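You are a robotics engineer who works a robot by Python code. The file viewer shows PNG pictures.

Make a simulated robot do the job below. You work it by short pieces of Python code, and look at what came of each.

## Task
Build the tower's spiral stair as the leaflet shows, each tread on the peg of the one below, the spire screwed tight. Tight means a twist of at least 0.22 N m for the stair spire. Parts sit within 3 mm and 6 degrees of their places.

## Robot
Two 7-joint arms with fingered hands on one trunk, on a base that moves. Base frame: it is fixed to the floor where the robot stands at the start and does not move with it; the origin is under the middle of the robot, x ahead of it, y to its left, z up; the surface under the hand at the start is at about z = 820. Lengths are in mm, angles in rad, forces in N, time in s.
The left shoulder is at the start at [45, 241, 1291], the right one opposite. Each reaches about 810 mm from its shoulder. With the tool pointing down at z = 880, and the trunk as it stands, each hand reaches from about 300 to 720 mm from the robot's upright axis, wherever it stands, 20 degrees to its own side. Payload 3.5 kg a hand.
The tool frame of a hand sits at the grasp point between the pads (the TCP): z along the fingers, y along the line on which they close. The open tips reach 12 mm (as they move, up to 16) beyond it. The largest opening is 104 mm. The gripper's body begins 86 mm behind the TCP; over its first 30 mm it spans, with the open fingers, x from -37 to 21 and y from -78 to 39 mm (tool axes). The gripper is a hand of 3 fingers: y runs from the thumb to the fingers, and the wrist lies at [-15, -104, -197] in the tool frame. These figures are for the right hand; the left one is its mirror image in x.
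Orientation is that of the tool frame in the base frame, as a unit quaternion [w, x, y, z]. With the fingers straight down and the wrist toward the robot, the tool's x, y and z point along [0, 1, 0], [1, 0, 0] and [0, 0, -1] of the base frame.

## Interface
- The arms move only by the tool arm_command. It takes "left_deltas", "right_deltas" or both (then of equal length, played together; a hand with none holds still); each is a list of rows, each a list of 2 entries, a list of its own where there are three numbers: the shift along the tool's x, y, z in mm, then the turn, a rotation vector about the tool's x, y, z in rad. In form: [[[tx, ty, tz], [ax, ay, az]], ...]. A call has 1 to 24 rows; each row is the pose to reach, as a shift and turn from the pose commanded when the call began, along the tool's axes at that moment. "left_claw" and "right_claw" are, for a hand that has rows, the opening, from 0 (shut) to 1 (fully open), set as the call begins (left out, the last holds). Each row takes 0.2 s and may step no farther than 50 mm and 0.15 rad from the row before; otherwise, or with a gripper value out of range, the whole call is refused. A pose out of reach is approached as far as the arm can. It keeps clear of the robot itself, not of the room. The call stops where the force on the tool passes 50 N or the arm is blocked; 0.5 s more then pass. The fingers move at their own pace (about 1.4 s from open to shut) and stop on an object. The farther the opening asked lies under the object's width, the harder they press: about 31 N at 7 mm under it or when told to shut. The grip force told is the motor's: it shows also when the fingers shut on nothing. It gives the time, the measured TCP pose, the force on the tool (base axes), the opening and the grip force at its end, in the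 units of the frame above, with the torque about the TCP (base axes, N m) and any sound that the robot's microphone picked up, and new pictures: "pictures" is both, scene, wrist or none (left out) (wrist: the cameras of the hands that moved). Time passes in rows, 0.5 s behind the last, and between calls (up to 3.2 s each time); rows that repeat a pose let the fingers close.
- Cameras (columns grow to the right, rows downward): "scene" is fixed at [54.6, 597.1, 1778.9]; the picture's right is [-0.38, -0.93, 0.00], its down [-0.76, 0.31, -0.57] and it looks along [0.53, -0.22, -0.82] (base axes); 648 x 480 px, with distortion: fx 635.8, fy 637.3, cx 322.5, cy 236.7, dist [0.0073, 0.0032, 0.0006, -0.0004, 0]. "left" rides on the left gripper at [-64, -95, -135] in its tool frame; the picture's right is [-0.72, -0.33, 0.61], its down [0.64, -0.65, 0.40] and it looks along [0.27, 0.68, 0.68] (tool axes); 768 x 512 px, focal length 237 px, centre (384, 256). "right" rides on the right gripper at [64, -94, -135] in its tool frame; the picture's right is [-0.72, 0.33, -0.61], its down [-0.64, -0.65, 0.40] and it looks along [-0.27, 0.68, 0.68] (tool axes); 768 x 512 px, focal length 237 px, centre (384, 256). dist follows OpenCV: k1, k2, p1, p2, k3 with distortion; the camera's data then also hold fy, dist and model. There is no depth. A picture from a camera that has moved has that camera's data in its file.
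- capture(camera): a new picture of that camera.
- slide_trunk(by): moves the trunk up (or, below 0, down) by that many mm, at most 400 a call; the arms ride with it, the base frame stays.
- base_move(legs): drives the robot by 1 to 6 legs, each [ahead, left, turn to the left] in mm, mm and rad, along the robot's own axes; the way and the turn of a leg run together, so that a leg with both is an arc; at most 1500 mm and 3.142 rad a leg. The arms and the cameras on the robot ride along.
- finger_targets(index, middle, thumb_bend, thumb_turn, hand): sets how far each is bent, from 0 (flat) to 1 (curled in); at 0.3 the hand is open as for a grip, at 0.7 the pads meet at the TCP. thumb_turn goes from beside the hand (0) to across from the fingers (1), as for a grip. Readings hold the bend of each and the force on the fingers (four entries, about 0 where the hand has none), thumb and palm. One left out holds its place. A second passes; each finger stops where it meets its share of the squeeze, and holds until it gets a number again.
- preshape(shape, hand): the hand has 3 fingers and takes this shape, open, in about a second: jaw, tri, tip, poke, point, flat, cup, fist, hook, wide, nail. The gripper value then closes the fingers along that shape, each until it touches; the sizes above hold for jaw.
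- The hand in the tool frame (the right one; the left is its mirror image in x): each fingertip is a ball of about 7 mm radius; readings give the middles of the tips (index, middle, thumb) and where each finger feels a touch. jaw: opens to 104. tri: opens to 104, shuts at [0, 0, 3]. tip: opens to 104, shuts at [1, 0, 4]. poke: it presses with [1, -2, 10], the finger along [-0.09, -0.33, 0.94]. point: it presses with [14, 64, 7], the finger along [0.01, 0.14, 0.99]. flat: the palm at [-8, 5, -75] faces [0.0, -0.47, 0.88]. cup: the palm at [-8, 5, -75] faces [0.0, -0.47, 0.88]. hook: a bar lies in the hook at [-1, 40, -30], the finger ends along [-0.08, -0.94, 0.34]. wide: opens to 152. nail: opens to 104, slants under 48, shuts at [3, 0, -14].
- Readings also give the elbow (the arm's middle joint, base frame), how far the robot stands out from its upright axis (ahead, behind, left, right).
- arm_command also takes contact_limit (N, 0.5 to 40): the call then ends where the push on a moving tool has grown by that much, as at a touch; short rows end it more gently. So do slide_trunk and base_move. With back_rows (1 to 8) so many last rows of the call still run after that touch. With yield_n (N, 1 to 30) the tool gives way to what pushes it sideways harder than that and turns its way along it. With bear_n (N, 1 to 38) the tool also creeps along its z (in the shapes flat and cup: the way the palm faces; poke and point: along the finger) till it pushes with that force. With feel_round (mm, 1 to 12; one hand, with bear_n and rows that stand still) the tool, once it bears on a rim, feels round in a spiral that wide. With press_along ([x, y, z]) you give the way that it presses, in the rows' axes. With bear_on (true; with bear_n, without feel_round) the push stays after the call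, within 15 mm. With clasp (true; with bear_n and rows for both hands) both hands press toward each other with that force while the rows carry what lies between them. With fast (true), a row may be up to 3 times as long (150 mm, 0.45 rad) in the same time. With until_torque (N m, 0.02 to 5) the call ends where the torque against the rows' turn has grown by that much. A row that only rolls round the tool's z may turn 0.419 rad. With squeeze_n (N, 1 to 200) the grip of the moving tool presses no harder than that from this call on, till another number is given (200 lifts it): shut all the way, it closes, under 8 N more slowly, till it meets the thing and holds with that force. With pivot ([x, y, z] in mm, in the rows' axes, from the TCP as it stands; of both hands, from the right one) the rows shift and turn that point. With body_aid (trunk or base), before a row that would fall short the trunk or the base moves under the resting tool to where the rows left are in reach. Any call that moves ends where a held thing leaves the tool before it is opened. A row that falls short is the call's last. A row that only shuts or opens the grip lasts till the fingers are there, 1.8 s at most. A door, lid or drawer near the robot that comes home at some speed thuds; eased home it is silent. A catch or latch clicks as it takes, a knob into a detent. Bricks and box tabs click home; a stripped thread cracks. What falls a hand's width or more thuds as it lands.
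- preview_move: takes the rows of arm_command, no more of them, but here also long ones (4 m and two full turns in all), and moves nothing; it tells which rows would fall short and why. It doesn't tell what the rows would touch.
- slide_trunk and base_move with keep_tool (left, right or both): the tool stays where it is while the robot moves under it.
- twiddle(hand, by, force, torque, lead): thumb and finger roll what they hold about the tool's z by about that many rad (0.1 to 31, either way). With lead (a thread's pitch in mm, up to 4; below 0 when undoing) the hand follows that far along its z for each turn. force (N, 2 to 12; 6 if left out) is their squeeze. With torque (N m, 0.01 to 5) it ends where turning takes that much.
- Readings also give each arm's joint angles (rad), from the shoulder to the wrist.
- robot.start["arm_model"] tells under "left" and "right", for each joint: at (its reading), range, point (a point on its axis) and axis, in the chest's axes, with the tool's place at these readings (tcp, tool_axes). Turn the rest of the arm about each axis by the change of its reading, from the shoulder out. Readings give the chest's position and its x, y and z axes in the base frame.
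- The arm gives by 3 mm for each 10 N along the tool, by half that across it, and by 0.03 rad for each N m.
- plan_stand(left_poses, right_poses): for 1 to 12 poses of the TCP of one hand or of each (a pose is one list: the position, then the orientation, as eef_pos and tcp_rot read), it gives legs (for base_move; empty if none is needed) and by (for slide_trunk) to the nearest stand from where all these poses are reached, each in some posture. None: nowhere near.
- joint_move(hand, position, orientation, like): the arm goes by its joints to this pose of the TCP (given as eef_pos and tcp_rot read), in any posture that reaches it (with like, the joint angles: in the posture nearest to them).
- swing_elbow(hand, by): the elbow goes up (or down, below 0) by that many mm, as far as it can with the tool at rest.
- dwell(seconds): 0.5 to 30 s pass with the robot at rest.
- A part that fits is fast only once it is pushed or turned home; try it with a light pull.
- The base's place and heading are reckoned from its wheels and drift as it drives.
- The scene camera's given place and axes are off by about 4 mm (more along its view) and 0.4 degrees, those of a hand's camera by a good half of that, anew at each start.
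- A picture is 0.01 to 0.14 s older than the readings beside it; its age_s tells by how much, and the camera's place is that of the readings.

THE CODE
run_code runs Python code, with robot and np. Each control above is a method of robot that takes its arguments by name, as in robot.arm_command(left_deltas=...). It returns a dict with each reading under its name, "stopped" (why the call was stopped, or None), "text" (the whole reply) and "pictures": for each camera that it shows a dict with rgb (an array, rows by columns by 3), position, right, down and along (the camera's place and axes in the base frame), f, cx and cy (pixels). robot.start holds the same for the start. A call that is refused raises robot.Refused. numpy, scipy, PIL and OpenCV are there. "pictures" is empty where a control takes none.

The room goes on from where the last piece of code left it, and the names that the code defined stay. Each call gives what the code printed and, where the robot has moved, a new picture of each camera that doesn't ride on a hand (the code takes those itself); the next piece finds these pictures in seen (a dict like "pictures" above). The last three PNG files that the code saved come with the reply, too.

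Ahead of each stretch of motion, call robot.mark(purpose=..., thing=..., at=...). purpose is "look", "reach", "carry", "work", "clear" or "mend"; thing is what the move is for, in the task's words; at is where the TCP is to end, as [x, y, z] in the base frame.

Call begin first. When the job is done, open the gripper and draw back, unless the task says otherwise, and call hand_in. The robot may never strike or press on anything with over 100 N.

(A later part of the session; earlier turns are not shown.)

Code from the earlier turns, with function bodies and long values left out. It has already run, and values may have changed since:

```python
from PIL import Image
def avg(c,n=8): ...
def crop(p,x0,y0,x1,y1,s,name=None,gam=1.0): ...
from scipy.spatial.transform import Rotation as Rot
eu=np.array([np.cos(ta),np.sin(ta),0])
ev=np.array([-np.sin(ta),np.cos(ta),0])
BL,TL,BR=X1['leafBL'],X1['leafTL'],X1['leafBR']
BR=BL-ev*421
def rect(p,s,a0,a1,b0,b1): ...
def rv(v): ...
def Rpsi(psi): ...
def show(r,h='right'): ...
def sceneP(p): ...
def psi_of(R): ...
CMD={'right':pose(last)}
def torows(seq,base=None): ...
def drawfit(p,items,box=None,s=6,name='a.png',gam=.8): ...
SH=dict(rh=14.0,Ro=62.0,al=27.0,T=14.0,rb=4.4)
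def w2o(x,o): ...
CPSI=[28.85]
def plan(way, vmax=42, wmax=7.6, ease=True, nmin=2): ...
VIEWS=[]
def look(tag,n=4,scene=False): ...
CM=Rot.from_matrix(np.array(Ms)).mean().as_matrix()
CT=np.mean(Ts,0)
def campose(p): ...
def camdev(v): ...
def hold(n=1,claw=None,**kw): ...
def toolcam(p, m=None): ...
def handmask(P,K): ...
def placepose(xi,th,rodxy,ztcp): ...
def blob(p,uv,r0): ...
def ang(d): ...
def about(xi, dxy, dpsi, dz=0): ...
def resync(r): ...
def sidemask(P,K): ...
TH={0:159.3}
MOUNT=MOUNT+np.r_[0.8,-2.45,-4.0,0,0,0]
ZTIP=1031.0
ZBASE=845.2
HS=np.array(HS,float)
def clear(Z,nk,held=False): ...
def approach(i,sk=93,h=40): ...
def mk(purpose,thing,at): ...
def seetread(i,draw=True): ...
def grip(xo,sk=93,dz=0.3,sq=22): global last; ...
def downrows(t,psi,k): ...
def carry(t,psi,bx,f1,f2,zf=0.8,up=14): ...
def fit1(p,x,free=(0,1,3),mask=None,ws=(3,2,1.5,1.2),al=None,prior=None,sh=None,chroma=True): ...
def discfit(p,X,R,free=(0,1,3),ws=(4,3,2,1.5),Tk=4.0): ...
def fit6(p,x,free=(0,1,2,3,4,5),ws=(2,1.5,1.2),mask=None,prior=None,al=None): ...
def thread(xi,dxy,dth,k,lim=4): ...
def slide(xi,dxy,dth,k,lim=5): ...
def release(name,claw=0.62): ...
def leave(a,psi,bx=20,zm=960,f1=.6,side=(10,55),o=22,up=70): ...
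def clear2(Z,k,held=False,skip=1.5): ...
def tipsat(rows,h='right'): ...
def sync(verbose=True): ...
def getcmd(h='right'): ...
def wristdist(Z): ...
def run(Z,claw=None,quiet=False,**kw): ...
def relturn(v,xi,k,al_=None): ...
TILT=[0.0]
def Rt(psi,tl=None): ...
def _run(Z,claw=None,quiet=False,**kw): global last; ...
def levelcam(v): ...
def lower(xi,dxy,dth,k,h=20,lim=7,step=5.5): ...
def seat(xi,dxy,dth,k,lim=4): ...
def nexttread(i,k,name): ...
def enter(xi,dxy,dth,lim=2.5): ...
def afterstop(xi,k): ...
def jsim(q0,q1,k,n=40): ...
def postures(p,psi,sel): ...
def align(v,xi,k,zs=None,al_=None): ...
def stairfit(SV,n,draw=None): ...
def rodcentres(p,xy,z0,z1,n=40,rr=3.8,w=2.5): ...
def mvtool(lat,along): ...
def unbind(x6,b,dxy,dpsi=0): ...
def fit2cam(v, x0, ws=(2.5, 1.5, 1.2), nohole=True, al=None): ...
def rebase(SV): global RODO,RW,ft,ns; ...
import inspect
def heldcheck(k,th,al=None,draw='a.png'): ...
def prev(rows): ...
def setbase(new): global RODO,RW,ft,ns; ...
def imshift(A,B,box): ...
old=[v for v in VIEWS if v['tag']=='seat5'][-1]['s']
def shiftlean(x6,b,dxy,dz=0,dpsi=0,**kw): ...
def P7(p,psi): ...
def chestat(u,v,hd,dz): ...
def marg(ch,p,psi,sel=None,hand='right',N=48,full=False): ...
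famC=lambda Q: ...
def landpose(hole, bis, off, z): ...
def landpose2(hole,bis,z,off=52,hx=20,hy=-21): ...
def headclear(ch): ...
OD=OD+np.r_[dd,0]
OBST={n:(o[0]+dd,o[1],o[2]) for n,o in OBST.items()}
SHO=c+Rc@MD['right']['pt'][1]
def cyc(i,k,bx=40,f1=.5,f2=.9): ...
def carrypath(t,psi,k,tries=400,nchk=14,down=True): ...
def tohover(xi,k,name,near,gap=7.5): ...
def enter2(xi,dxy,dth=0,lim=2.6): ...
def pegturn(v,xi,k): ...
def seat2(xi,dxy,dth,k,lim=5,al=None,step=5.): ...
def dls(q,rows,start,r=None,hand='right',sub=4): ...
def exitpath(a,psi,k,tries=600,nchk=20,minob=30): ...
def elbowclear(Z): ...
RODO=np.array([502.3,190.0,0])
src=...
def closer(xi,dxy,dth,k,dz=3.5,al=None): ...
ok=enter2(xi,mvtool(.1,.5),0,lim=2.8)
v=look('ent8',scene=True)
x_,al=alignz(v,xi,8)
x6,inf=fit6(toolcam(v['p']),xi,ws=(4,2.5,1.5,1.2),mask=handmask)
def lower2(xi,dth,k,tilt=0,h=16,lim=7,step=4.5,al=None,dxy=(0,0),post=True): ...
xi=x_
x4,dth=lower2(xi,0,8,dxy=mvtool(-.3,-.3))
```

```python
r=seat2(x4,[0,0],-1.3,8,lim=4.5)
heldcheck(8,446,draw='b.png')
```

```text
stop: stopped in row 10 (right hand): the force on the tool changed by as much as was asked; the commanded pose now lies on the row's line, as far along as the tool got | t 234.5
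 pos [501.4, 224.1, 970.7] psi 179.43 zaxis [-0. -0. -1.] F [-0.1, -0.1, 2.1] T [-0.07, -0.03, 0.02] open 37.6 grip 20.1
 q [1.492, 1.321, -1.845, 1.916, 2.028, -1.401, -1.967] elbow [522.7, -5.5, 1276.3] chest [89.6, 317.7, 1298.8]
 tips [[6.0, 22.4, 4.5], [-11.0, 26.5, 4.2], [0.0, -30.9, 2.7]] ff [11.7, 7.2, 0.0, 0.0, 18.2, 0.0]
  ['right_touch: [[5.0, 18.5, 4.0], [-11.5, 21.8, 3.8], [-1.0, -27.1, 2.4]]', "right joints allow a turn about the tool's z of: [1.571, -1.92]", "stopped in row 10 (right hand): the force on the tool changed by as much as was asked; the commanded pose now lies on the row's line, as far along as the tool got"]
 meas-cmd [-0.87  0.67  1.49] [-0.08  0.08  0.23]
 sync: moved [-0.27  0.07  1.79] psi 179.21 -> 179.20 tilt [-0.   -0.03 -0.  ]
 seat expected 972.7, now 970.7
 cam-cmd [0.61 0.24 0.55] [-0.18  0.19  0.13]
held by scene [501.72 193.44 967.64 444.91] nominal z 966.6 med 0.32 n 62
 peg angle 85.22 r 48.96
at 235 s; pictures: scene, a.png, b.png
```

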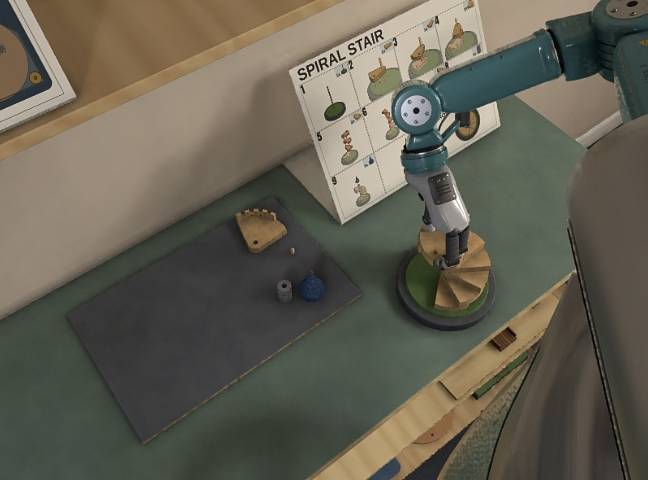

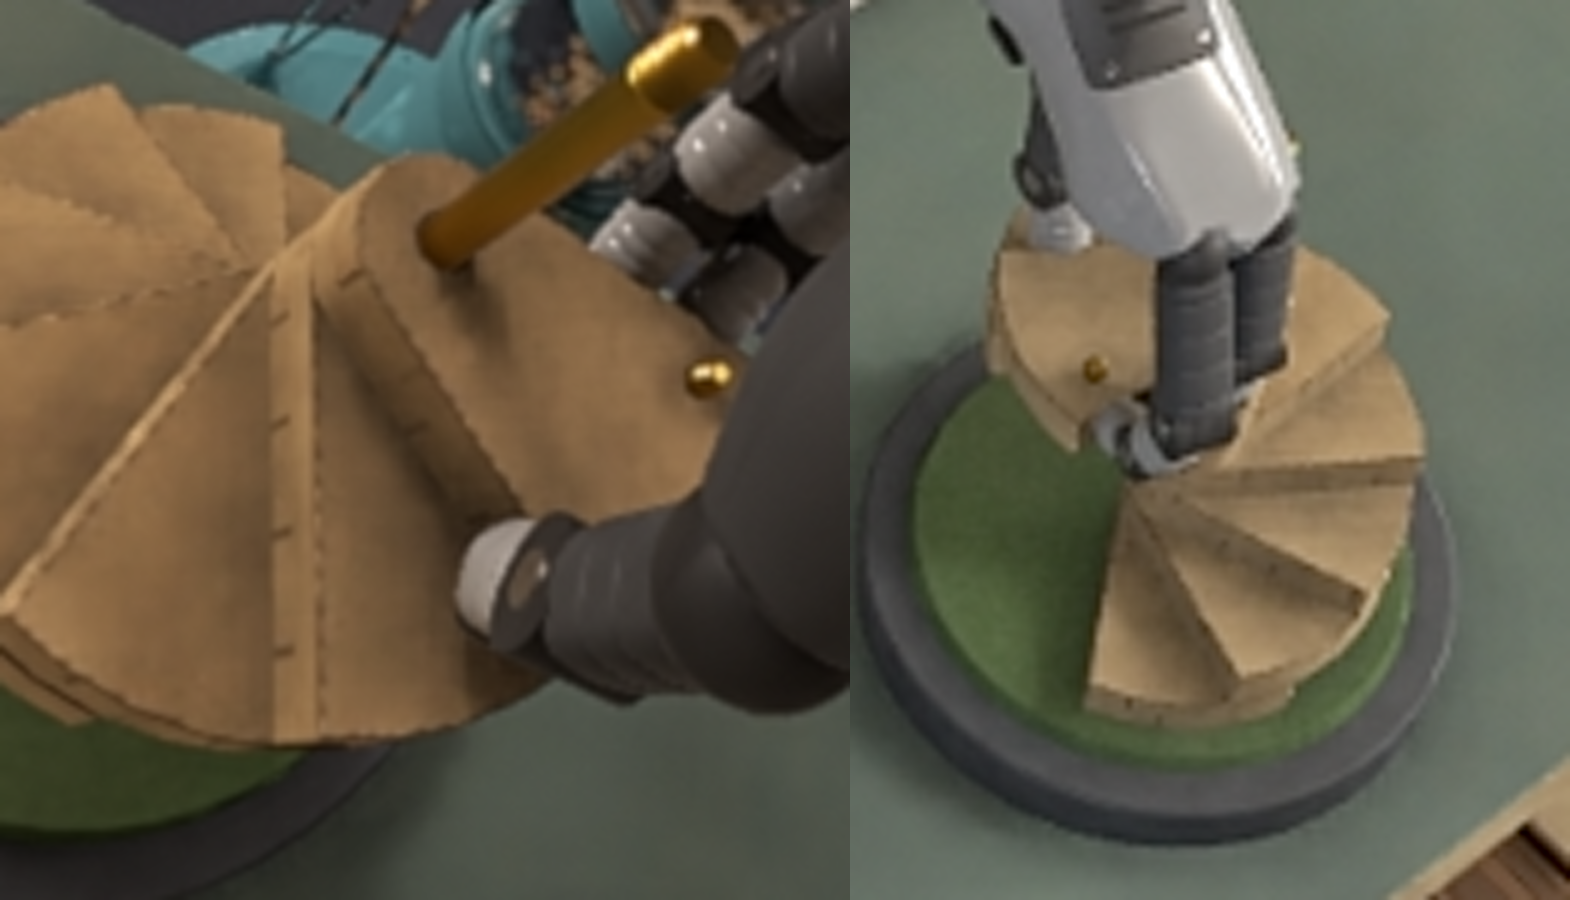

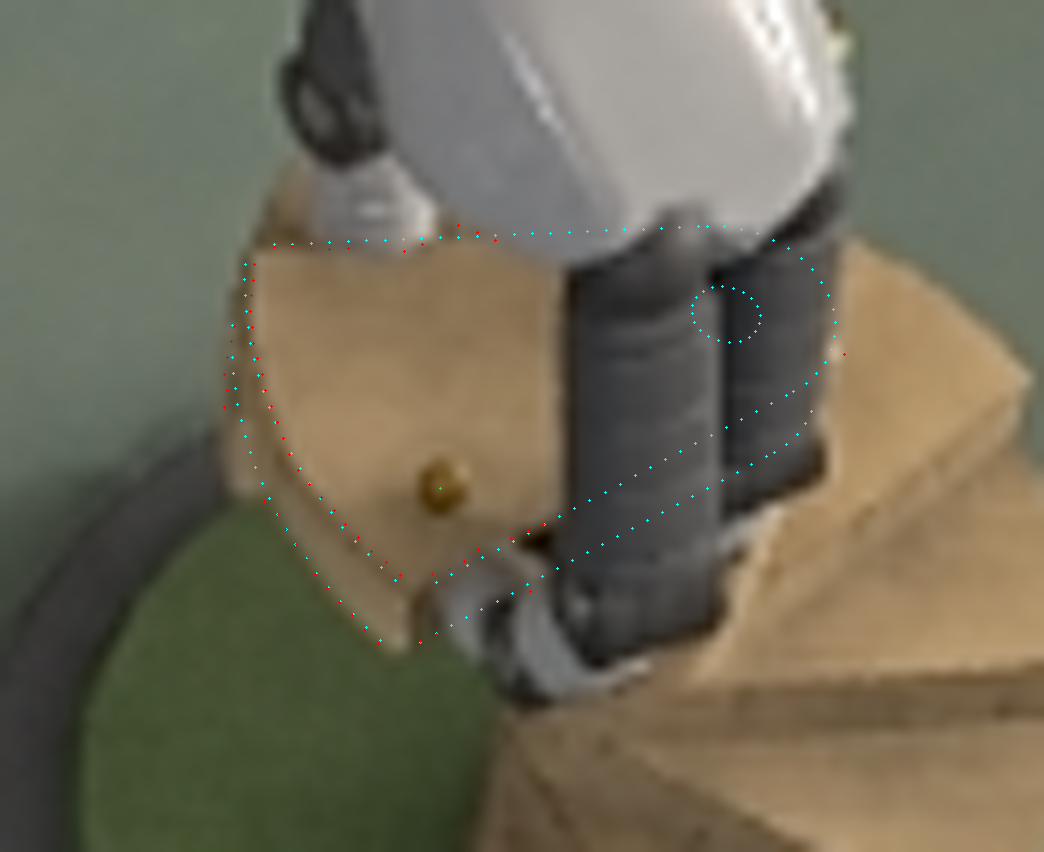

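```python
TH[8]=445.3
SVL=sceneP(avg('scene',4))
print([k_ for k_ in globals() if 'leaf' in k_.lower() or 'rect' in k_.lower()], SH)
for al_ in (43,45,47):
    x,inf=fit6(SVL,[701.7,472.3,836.1,-34],(0,1,3),ws=(2.5,1.5,1.2),mask=lambda P,K:(K!=0),al=al_); print(al_,x,inf['med'],inf['n'])
x,inf=fit6(SVL,[701.7,472.3,836.1,-34],(0,1,3),ws=(2.5,1.5,1.2),mask=lambda P,K:(K!=0),al=45)
drawfit(SVL,[(inf['uv'],(0,255,255))],box=[225,195,300,265],s=13)
print([q['tag'] for q in VIEWS])
```

```text
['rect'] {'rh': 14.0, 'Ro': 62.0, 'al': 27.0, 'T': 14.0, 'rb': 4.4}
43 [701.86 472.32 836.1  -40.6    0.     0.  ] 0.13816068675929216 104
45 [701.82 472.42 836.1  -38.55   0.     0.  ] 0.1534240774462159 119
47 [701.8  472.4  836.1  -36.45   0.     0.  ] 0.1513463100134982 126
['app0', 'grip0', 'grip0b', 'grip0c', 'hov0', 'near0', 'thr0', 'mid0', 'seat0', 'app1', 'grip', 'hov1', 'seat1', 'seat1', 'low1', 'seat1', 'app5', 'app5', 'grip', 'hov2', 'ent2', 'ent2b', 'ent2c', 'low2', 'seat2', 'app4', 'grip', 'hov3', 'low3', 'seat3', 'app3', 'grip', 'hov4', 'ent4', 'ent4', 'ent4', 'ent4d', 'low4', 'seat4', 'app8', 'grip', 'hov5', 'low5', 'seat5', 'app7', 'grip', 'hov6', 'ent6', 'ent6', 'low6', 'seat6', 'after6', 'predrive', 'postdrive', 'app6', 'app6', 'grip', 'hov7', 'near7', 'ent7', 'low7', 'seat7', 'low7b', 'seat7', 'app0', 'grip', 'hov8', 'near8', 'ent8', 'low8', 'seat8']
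at 235 s; pictures: a.png
```

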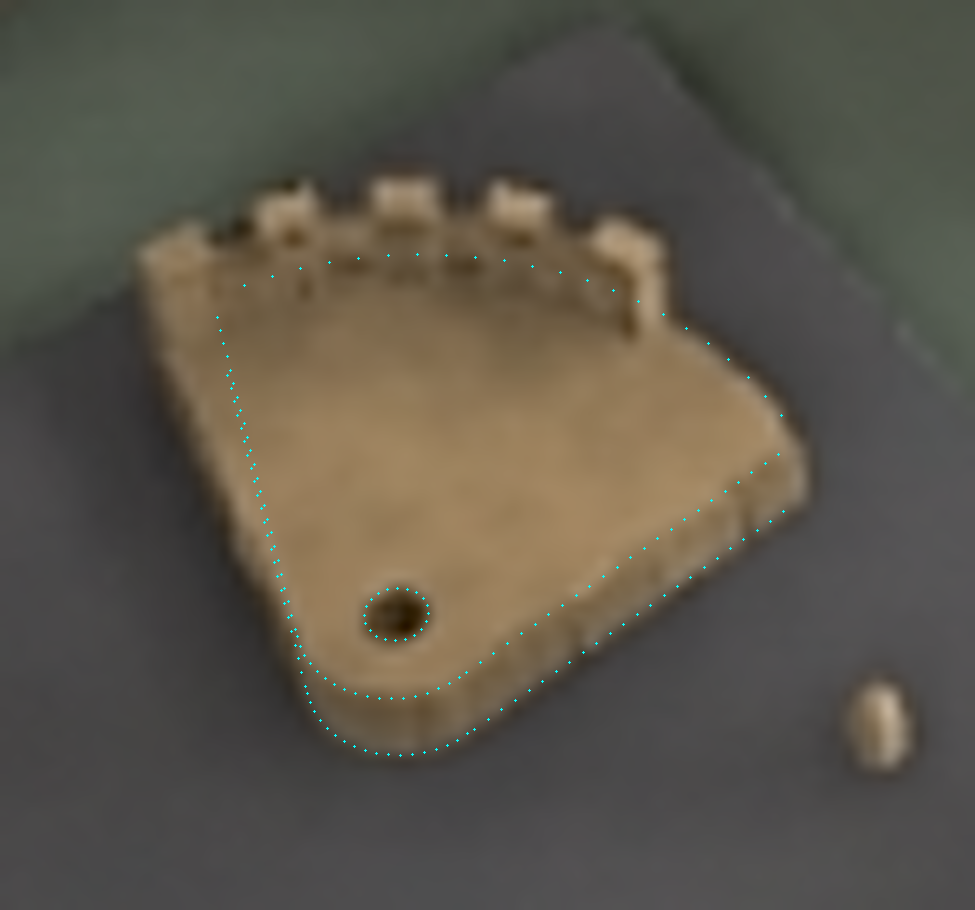

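```python
for al_ in (48,49,49.5,50,51,52):
    x,inf=fit6(SVL,[701.7,472.3,836.1,-83.5+al_],(0,1,3),ws=(2.5,1.5,1.2),mask=lambda P,K:(K!=0),al=al_); print(al_,x,'%.3f'%inf['med'],inf['n'],'entry %.2f'%(x[3]-al_))
x,inf=fit6(SVL,[701.7,472.3,836.1,-34],(0,1,3),ws=(2.5,1.5,1.2),mask=lambda P,K:(K!=0),al=49.5)
drawfit(SVL,[(inf['uv'],(0,255,255))],box=[225,195,300,265],s=10)
crop(SVL,290,0,505,230,5,'b.png');
```

```text
48 [701.53 472.56 836.1  -34.54   0.     0.  ] 0.241 150 entry -82.54
49 [701.82 472.28 836.1  -34.41   0.     0.  ] 0.166 149 entry -83.41
49.5 [701.97 472.17 836.1  -34.33   0.     0.  ] 0.193 149 entry -83.83
50 [702.   472.15 836.1  -33.92   0.     0.  ] 0.188 150 entry -83.92
51 [702.06 472.04 836.1  -33.05   0.     0.  ] 0.206 143 entry -84.05
52 [701.93 472.1  836.1  -31.66   0.     0.  ] 0.155 124 entry -83.66
at 235 s; pictures: a.png, b.png
```

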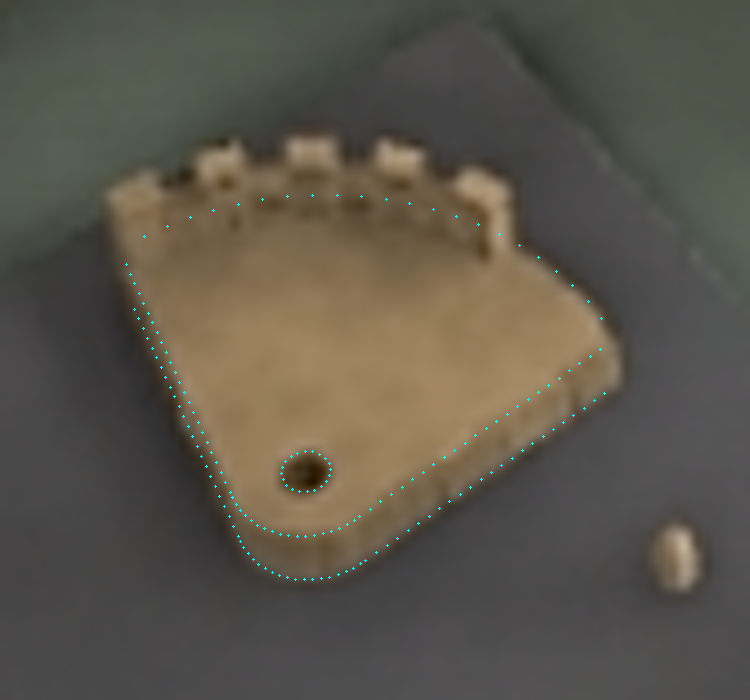

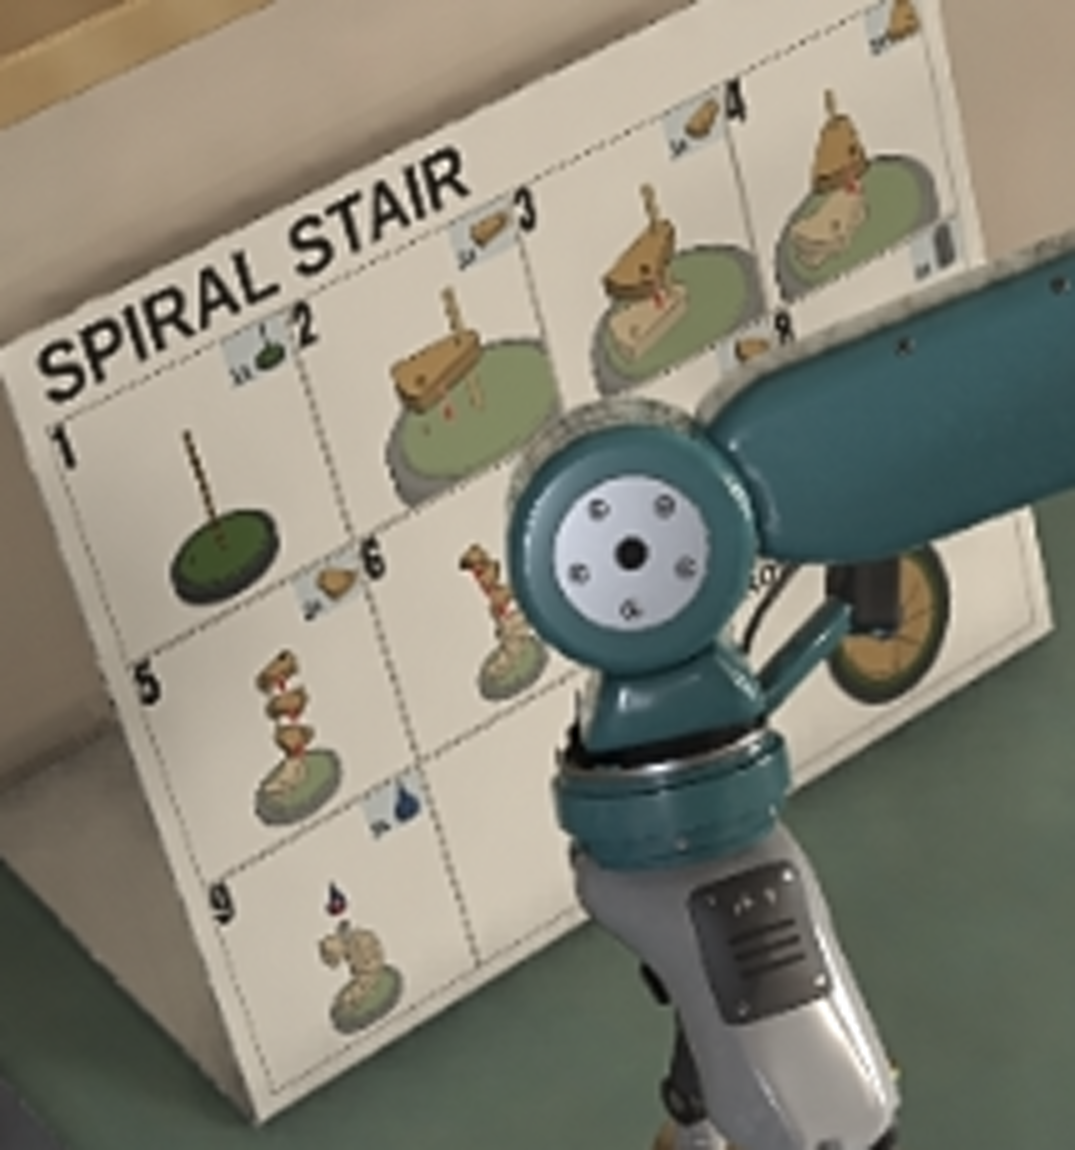

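```python
print(BL,BR,TL,np.linalg.norm(BR-BL),np.linalg.norm(TL-BL))
S5=[q for q in VIEWS if q['tag']=='low5'][-1]['s']
cand=[q for q in VIEWS if 's' in q and q['tag'] in('seat0','seat1','seat2','seat3','seat4','low3','low4','low2','low1')]
im=np.median([q['s']['rgb'] for q in cand],0); P_=dict(sceneP(cand[0]['s'])); P_['rgb']=im
W_=np.linalg.norm(BR-BL); H_=np.linalg.norm(TL-BL)
Image.fromarray(rect(P_,5,W_*.25,W_,0,H_*.64)).save('a.png')
```

```text
[691.45 308.08 817.63] [802.54 -98.   817.63] [ 837.84  347.   1080.52] 421.0 303.40692629155336
at 235 s; pictures: a.png
```

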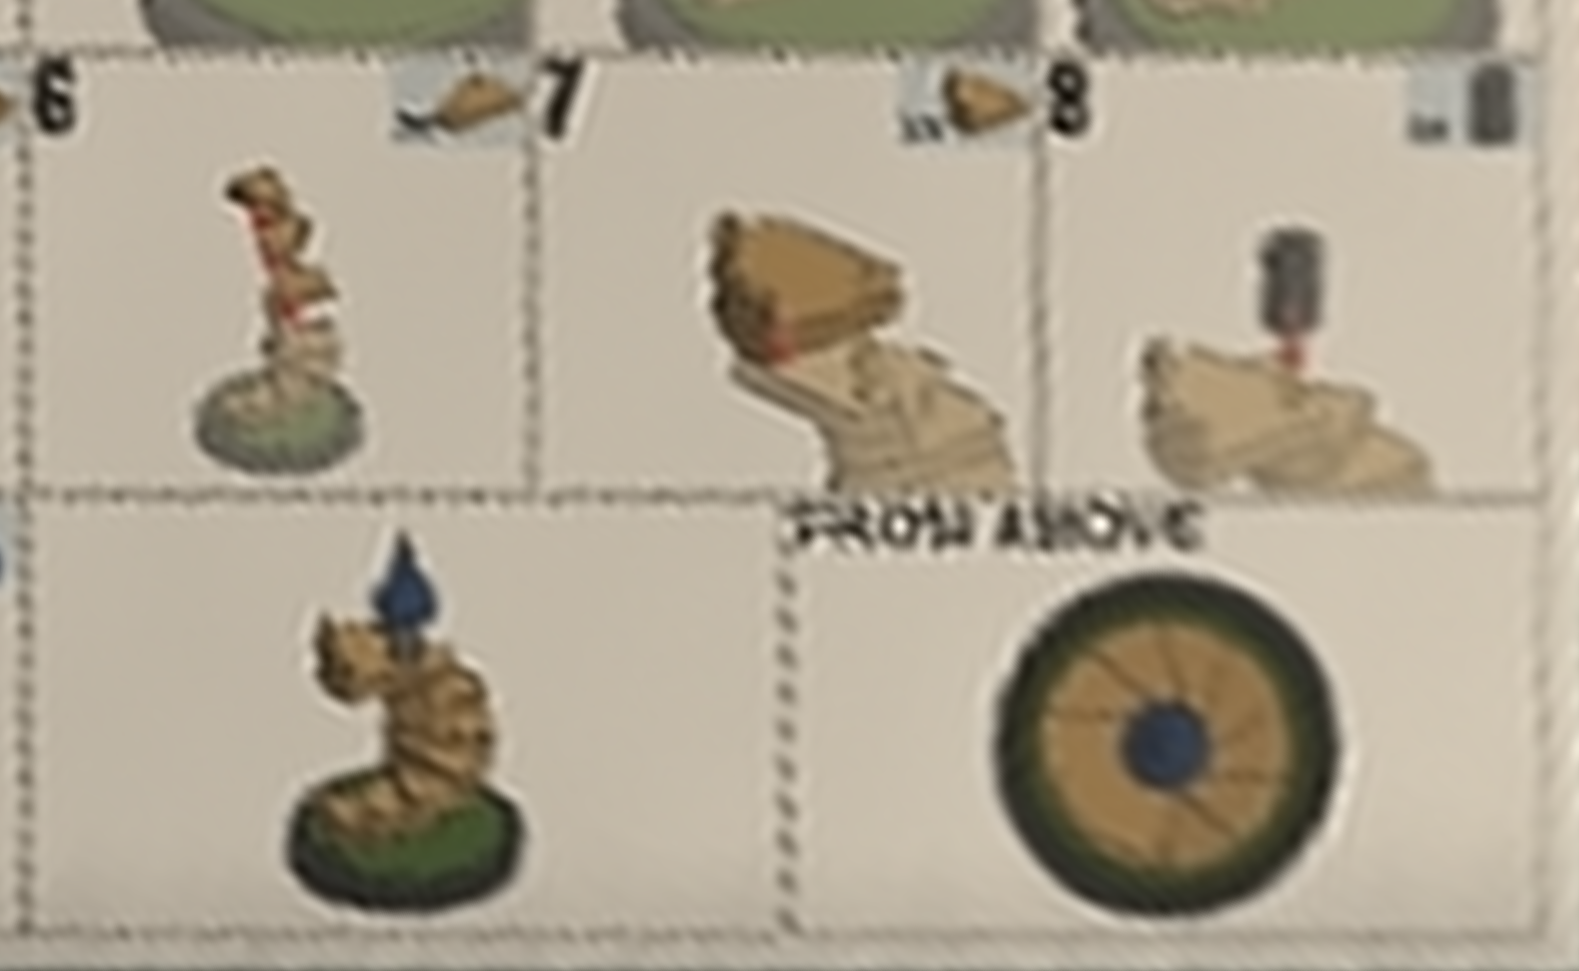

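```python
LEAN=[0.]
def chk(Z,quiet=False):
    idx=np.unique(np.round(np.linspace(0,len(Z)-1,min(24,len(Z)))).astype(int))
    t=robot.preview_move(right_deltas=torows([(x[:3],Rt(x[3],x[4] if len(x)>4 else None)) for x in Z[idx]]))['text'].split('\n')[0]
    if not quiet: print(len(Z),'rows:',t[:170])
    return t.startswith('every row')
print('wrist at lean +8, psi 0:',Rt(0,8)@[-15,-104,-197],'upright',Rt(0,0)@[-15,-104,-197])
def landgrip(x,z,d=21.,off=53.5):
    psi=x[3]+off; w=14+np.sqrt(62**2-(d+1)**2); return np.r_[x[:2],z]-Rpsi(psi)@[d,14-w/2,0],psi
xL=np.r_[w2o([701.85,472.25,836.1],OD)+[1.5,1.5,0],-34.2]; gL,psL=landgrip(xL,841.); print(xL,gL,psL)
OBST['landing']=(OBST['landing'][0],45,850)
Z=exitpath(gL+[0,0,46],psL,9,minob=22)
if Z is not None:
    Z[:,4]=8*np.clip((np.arange(len(Z))-3)/(len(Z)-7),0,1); print(Z.round(1)); print(chk(Z)); elbowclear(np.vstack([Z[:,:4],np.r_[gL,psL]]))
```

```text
wrist at lean +8, psi 0: [-104.    -42.27  193.  ] upright [-104.  -15.  197.]
[700.15 465.85 840.7  -34.2 ] [727.84 453.3  841.  ] 19.299999999999997
299 clear paths; taking cost 755 24 rows {'rod': 31, 'stair': 13, 'spire': 64, 'sleeve': 84, 'landing': 25, 'shelf': 58, 'leaf': 92} wrist 355
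[[ 502.   225.2  993.4  179.2    0. ]
 [ 504.8  240.3 1013.   172.7    0. ]
 [ 508.2  252.8 1019.3  165.3    0. ]
 [ 512.   263.8 1022.1  157.9    0. ]
 [ 516.7  272.8 1022.1  150.5    0.5]
 [ 522.3  280.2 1021.6  143.2    0.9]
 [ 528.6  286.7 1020.8  135.8    1.4]
 [ 535.5  292.6 1019.6  128.4    1.9]
 [ 543.2  298.3 1018.1  121.     2.4]
 [ 551.4  304.2 1016.4  113.6    2.8]
 [ 560.1  310.9 1014.4  106.3    3.3]
 [ 569.4  318.6 1012.3   98.9    3.8]
 [ 579.2  327.4 1009.7   91.5    4.2]
 [ 589.9  336.7 1006.1   84.1    4.7]
 [ 601.3  346.6 1001.5   76.7    5.2]
 [ 613.5  356.9  995.8   69.4    5.6]
 [ 626.3  367.8  989.    62.     6.1]
 [ 640.   379.3  980.8   54.6    6.6]
 [ 654.7  391.6  970.9   47.2    7.1]
 [ 670.4  404.8  958.9   39.8    7.5]
 [ 687.7  419.3  943.8   32.5    8. ]
 [ 707.4  436.   923.9   25.1    8. ]
 [ 722.8  449.   899.6   20.5    8. ]
 [ 727.8  453.3  887.    19.3    8. ]]
24 rows: every row is in reach
True
 rod tip to upper arm 156, forearm 140; least joint margin [1.38 1.02 0.72 0.49 0.73 0.56 1.07] elbow end [ 539.  185. 1183.] max u 574
at 235 s; pictures: scene
```

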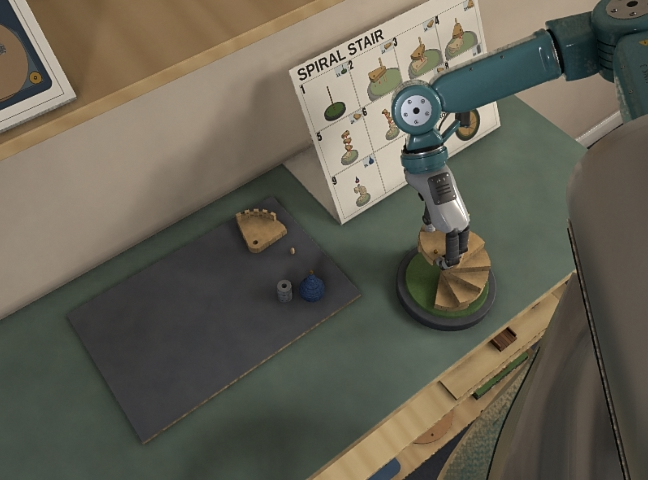

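```python
release('ninth tread')
mk('reach','landing',gL); r=run(Z,claw=0.9); LEAN[0]=8.
def toolcam(p,m=None):
    m=MOUNT if m is None else m; R0=Rt(0,LEAN[0]); M=R0@rv(m[3:])@CM
    return dict(rgb=p['rgb'],position=R0@(CT+m[:3]),right=M[:,0],down=M[:,1],along=M[:,2],f=p['f'],cx=p['cx'],cy=p['cy'])
def levelcam(v):
    pt=toolcam(v['p']); pc,Rc_=campose(v['p']); ps=psi_of(v['cmd'][1]); Rz=rv([0,0,np.radians(ps)]); T=Rz.T@Rc_@Rt(ps,LEAN[0]).T@Rz
    w=Rot.from_matrix(T).as_rotvec(); w[2]=0; T=rv(w); q=dict(pt)
    for k_ in ('position','right','down','along'): q[k_]=T@pt[k_]
    return q,T
v=look('appL',scene=True); camdev(v); pt=toolcam(v['p']); p0=v['cmd'][0]; Rz=rv([0,0,np.radians(CPSI[0])])
x0=np.r_[Rz.T@(xL[:3]-p0),xL[3]-CPSI[0]]
for al_ in (48.5,49,49.5,50):
    xf,inf=fit6(pt,x0,(0,1,3),ws=(5,3,2,1.5,1.2),al=al_,mask=handmask); print(al_,xf[:4],'med %.3f'%inf['med'],inf['n'],np.r_[p0+Rz@xf[:3],xf[3]+CPSI[0]])
xf,inf=fit6(pt,x0,(0,1,3),ws=(5,3,2,1.5,1.2),al=49.5,mask=handmask)
drawfit(pt,[(inf['uv'],(0,255,255))],box=[270,235,440,385],s=6)
SV=sceneP(v['s']); print('disc',imshift(old,SV,(468,295,498,330))); print(stairfit(SV,9,'b.png'))
```

```text
meas-cmd [ 0.6  0.3 -0.5] [-0.08  0.08  0.15]
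 released: open 65.0 F [-0.3, -0.2, 0.3] [0.0, 0.1, 0.0, 0.1, 0.1, 0.1]
stop: None | t 241.2
 pos [726.9, 452.8, 888.3] psi 19.34 zaxis [-0.05  0.12 -0.99] F [-0.3, 0.0, -0.1] T [-0.02, 0.01, -0.01] open 96.0 grip 0.0
 q [1.264, 0.759, -1.717, 1.295, 0.71, -0.742, 1.443] elbow [549.1, 150.0, 1207.1] chest [88.8, 317.2, 1299.1]
 tips [[6.1, 54.0, 3.7], [-11.6, 53.4, 4.1], [0.3, -53.7, 2.2]] ff [0.0, 0.0, 0.1, 0.0, 0.0, 0.0]
  ["right joints allow a turn about the tool's z of: [1.222, -0.524]"]
 meas-cmd [-0.94 -0.5   1.3 ] [-0.35 -0.02  0.04]
 cam-cmd [ 0.09 -0.52  1.72] [-0.17  0.04 -0.03]
48.5 [-21.69  22.6  -46.3  -52.04] med 0.206 96 [699.9  467.46 840.7  -32.74]
49 [-21.74  22.6  -46.3  -52.54] med 0.204 103 [699.86 467.45 840.7  -33.24]
49.5 [-21.72  22.58 -46.3  -52.97] med 0.198 102 [699.88 467.43 840.7  -33.67]
50 [-21.62  22.58 -46.3  -53.48] med 0.141 98 [699.98 467.46 840.7  -34.18]
disc [-0.01  0.06  1.01 -1.65]
[158.54 195.34 232.06 268.15 303.23 336.66 372.95 409.08 442.02]
at 241 s; pictures: scene, a.png, b.png
```

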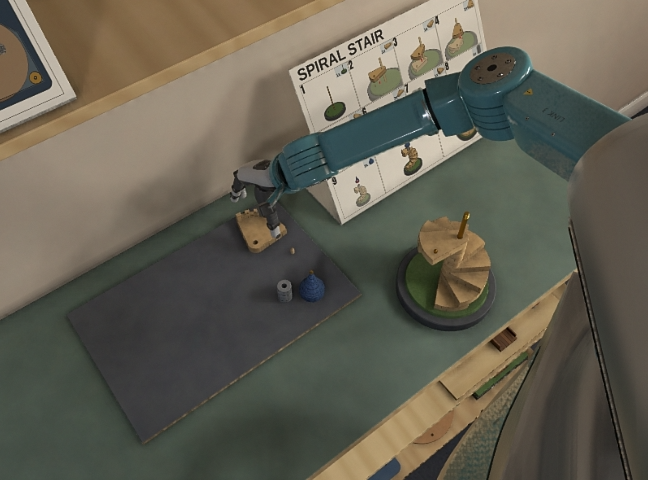

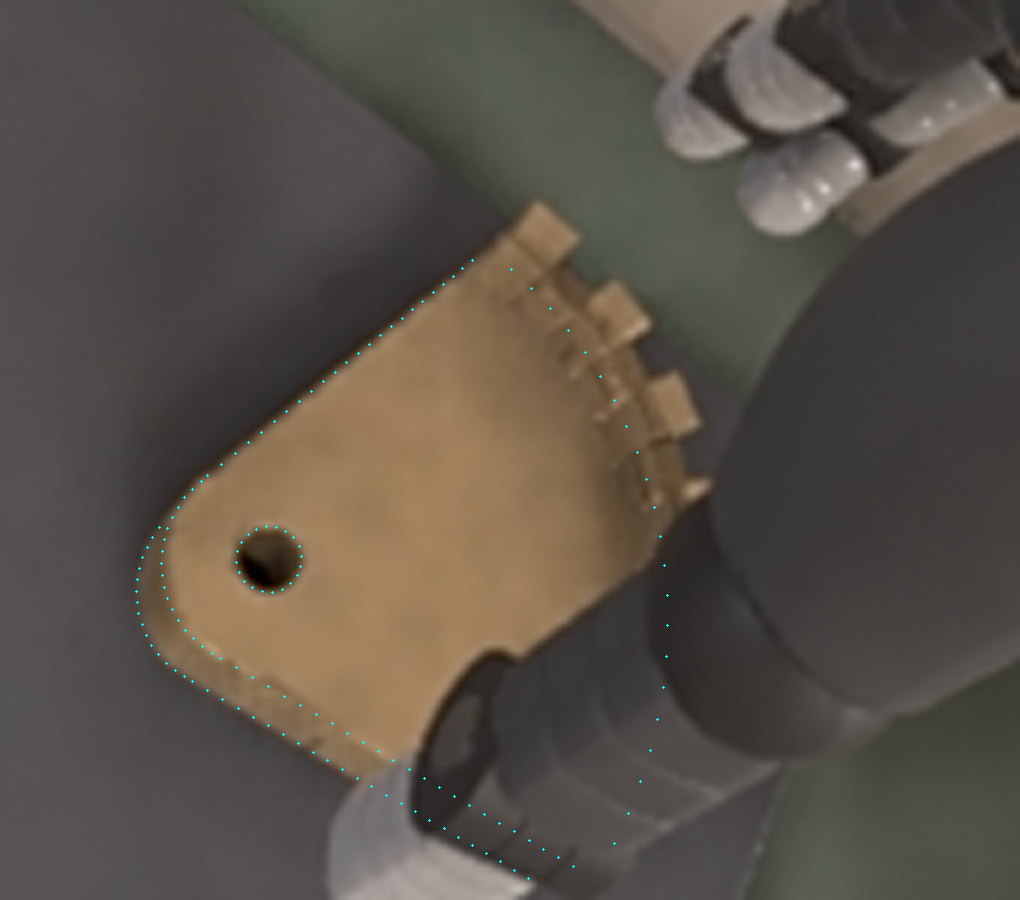

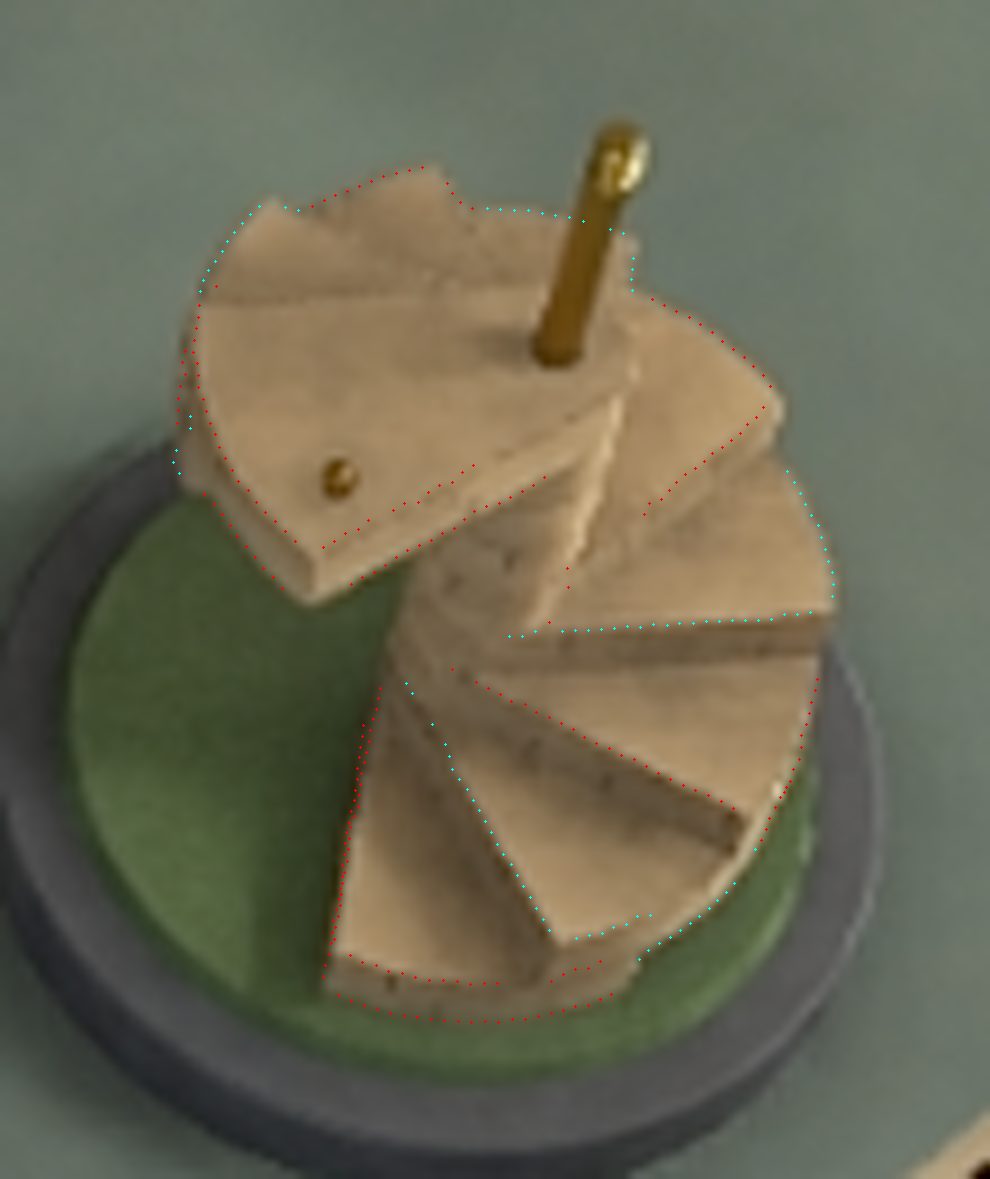

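```python
AL=50.; xL=np.array([699.6,467.4,840.7,-34.2]); gL,psL=landgrip(xL,841.0,d=21,off=53.0); print(gL,psL)
r=run(plan([(gL,psL)],vmax=18),quiet=True); print(' F',r['right_wrist_force'],r['right_finger forces'])
v=look('preL'); pt=toolcam(v['p']); xi0,inf=fit6(pt,[-21,21,0,-53,0,0],(0,1,2,3),ws=(5,3,2,1.5,1.2),al=AL,mask=handmask); print('before',xi0,inf['med'],inf['n'])
r=hold(3,claw=0.0,squeeze_n=18)
if r['right_finger forces'][4]<0.6*18: last=r=robot.dwell(seconds=0.5); show(r)
v=look('gripL'); pt=toolcam(v['p']); xi,inf=fit6(pt,xi0,(0,1,3),ws=(7,5,3,2,1.5,1.2),al=AL,mask=handmask); print('in hand',xi,inf['med'],inf['n'])
x6,inf6=fit6(pt,xi,ws=(1.5,1.2),al=AL,mask=handmask); print('6dof',x6,inf6['med'])
drawfit(pt,[(inf['uv'],(0,255,255))],box=[290,215,460,365],s=6)
```

```text
[727.18 454.6  841.  ] 18.799999999999997
 meas-cmd [0.22 0.2  0.3 ] [ 0.43 -0.28  0.19]
 F [-1.0, 0.5, 1.9] [0.0, 2.3, 0.0, 0.0, 0.1, 0.0]
before [-22.75  20.06  -0.15 -53.19   0.     0.  ] 0.123405108265228 96
stop: None | t 244.6
 pos [726.8, 455.1, 841.2] psi 18.99 zaxis [-0.04  0.14 -0.99] F [0.2, -0.2, 2.7] T [0.05, -0.15, -0.04] open 66.4 grip 17.9
 q [1.18, 0.681, -1.731, 1.148, 0.642, -0.644, 1.503] elbow [537.1, 165.4, 1182.2] chest [88.6, 317.2, 1298.8]
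 tips [[5.9, 43.4, 3.8], [-10.8, 38.1, 3.4], [0.2, -39.8, 3.3]] ff [6.8, 4.8, 0.1, 0.1, 10.4, 0.1]
  ['right_mean force: [0.43, 0.14, 1.74]', 'right_touch: [[7.2, 39.9, 4.7], [-12.5, 35.9, 6.8], [0.4, -35.0, 3.7]]', "right joints allow a turn about the tool's z of: [1.047, -0.349]"]
 meas-cmd [-0.38  0.5   0.2 ] [ 0.27 -0.31  0.19]
stop: None | t 245.1
 pos [727.0, 455.2, 841.1] psi 18.84 zaxis [-0.04  0.14 -0.99] F [0.6, 0.3, 2.4] T [-0.03, -0.07, 0.02] open 63.2 grip 18.1
 q [1.18, 0.681, -1.731, 1.148, 0.644, -0.644, 1.501] elbow [537.1, 165.4, 1182.2] chest [88.7, 317.3, 1298.7]
 tips [[5.9, 43.4, 3.8], [-10.7, 37.9, 3.2], [0.0, -39.1, 2.6]] ff [11.2, 7.3, 0.0, 0.0, 17.1, 0.0]
  ['right_mean force: [0.29, 0.45, 1.96]', 'right_touch: [[7.0, 39.1, 3.1], [-11.2, 34.4, 5.7], [0.3, -33.3, 2.5]]']
in hand [-21.97  20.86  -0.15 -51.18   0.     0.  ] 0.13990844593801993 84
6dof [-22.19  20.96   0.27 -51.37   0.1   -1.15] 0.10652999062042706
at 245 s; pictures: scene, a.png
```

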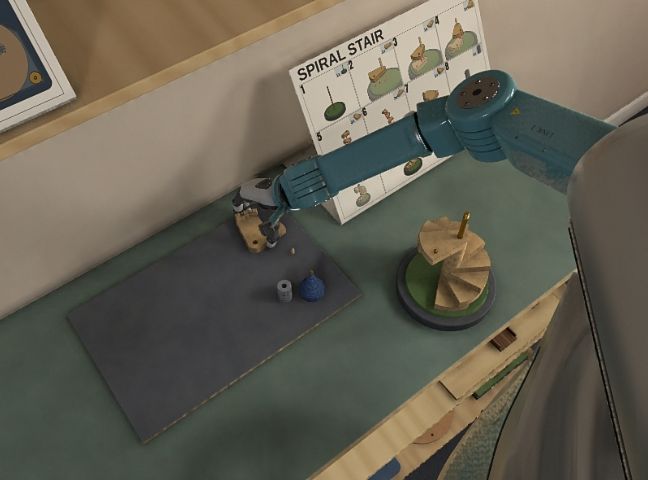

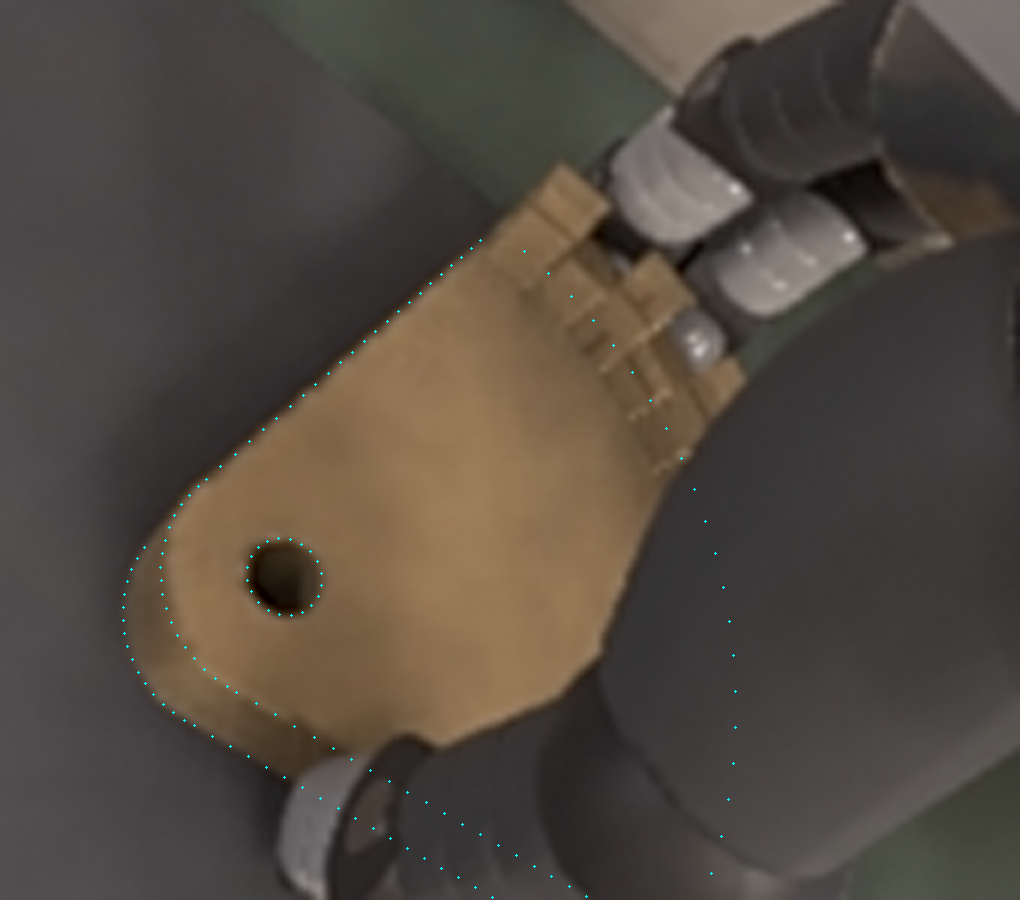

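```python
HELD=[np.array([(34,0,2,12),(0,0,2,12),(-20,18,4,10),(-20,-18,4,10)],float)]
def clear2(Z,k,held=False,skip=1.5):
    n=len(Z); tt=np.arange(skip,n-1+1e-6,.34); Zf=np.stack([np.interp(tt,np.arange(n),Z[:,j]) for j in range(4)],-1)
    S=HS.copy(); S[:,:3]=S[:,:3]@rv([0,np.radians(LEAN[0]),0]).T
    if held: S=np.vstack([S,HELD[0]])
    c,s=np.cos(np.radians(Zf[:,3]))[:,None],np.sin(np.radians(Zf[:,3]))[:,None]
    C=np.stack([Zf[:,:1]-s*S[:,0]+c*S[:,1],Zf[:,1:2]+c*S[:,0]+s*S[:,1],Zf[:,2:3]-S[:,2]],-1)
    def cyl(c,rad,top):
        dr=np.linalg.norm(C[...,:2]-c[:2],axis=-1)-rad; dz=C[...,2]-top
        return (np.where((dr>0)&(dz>0),np.hypot(dr,dz),np.maximum(dr,dz))-S[:,3]).min(1)
    D={'rod':cyl(RODO,4,ZTIP),'stair':cyl(RODO,62,ZBASE+14*k+STX[0]),**{n_:cyl(*o) for n_,o in OBST.items()}}
    u=C@eu; v_=C@ev
    D['shelf']=(np.hypot(np.maximum(736-u,0),np.maximum(1308-C[...,2],0))-S[:,3]).min(1)
    D['leaf']=(np.hypot(np.maximum((748+(C[...,2]-820)*.58-u)*.865,0),np.maximum(v_-110,0))-S[:,3]).min(1)
    return D,Zf
STX=[6]
def wristdist(Z): return np.array([np.linalg.norm(x[:3]+Rt(x[3],LEAN[0])@[-15,-104,-197]-SHO) for x in Z])
exec(inspect.getsource(dls).replace('Rc.T@Rpsi(y[3])','Rc.T@Rt(y[3],LEAN[0])'))
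_plan=plan
def plan(way,vmax=42,wmax=8.2,ease=True,nmin=2): return _plan(way,vmax,wmax,ease,nmin)
HELD[0]=np.array([(21,-22,2,13),(-8,-25,2,12),(-32,-28,2,12),(-25,0,0,14),(-5,22,0,14),(14,32,0,14),(20,5,2,12)],float)
OBST.pop('landing')
xi=np.array([-22.1,20.9,-0.2,-51.25,0,0]); RODO=np.array([502.0,189.3,0])
t,psi=placepose(xi,TH[8]-360+59,RODO,ZTIP+14-xi[2]+8); print(t,psi)
Z=carrypath(t,psi,9)
if Z is not None: print(Z.round()); elbowclear(np.vstack([Z,downrows(t,psi,9)]))
```

```text
[ 475.11  203.51 1053.2 ] 195.55
37 clear paths; taking 25 rows {'rod': 10, 'stair': 64, 'spire': 52, 'sleeve': 75, 'shelf': 33, 'leaf': 98} wrist 329
[[ 727.  455.  864.   19.]
 [ 712.  451.  901.   22.]
 [ 685.  444.  931.   28.]
 [ 655.  432.  956.   36.]
 [ 627.  419.  975.   44.]
 [ 601.  405.  990.   52.]
 [ 580.  391. 1002.   60.]
 [ 563.  378. 1012.   68.]
 [ 552.  366. 1020.   76.]
 [ 543.  354. 1028.   84.]
 [ 535.  343. 1036.   92.]
 [ 528.  332. 1044.  100.]
 [ 522.  321. 1050.  108.]
 [ 516.  310. 1056.  116.]
 [ 511.  299. 1061.  124.]
 [ 507.  289. 1065.  132.]
 [ 502.  278. 1068.  140.]
 [ 498.  267. 1069.  148.]
 [ 493.  257. 1069.  156.]
 [ 489.  246. 1069.  165.]
 [ 485.  235. 1069.  173.]
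 [ 482.  224. 1068.  181.]
 [ 478.  213. 1068.  189.]
 [ 475.  204. 1066.  195.]
 [ 475.  204. 1053.  196.]]
 rod tip to upper arm 173, forearm 146; least joint margin [1.29 1.12 0.72 0.38 0.67 0.25 1.09] elbow end [ 530.   12. 1275.] max u 567
at 245 s; pictures: scene
```

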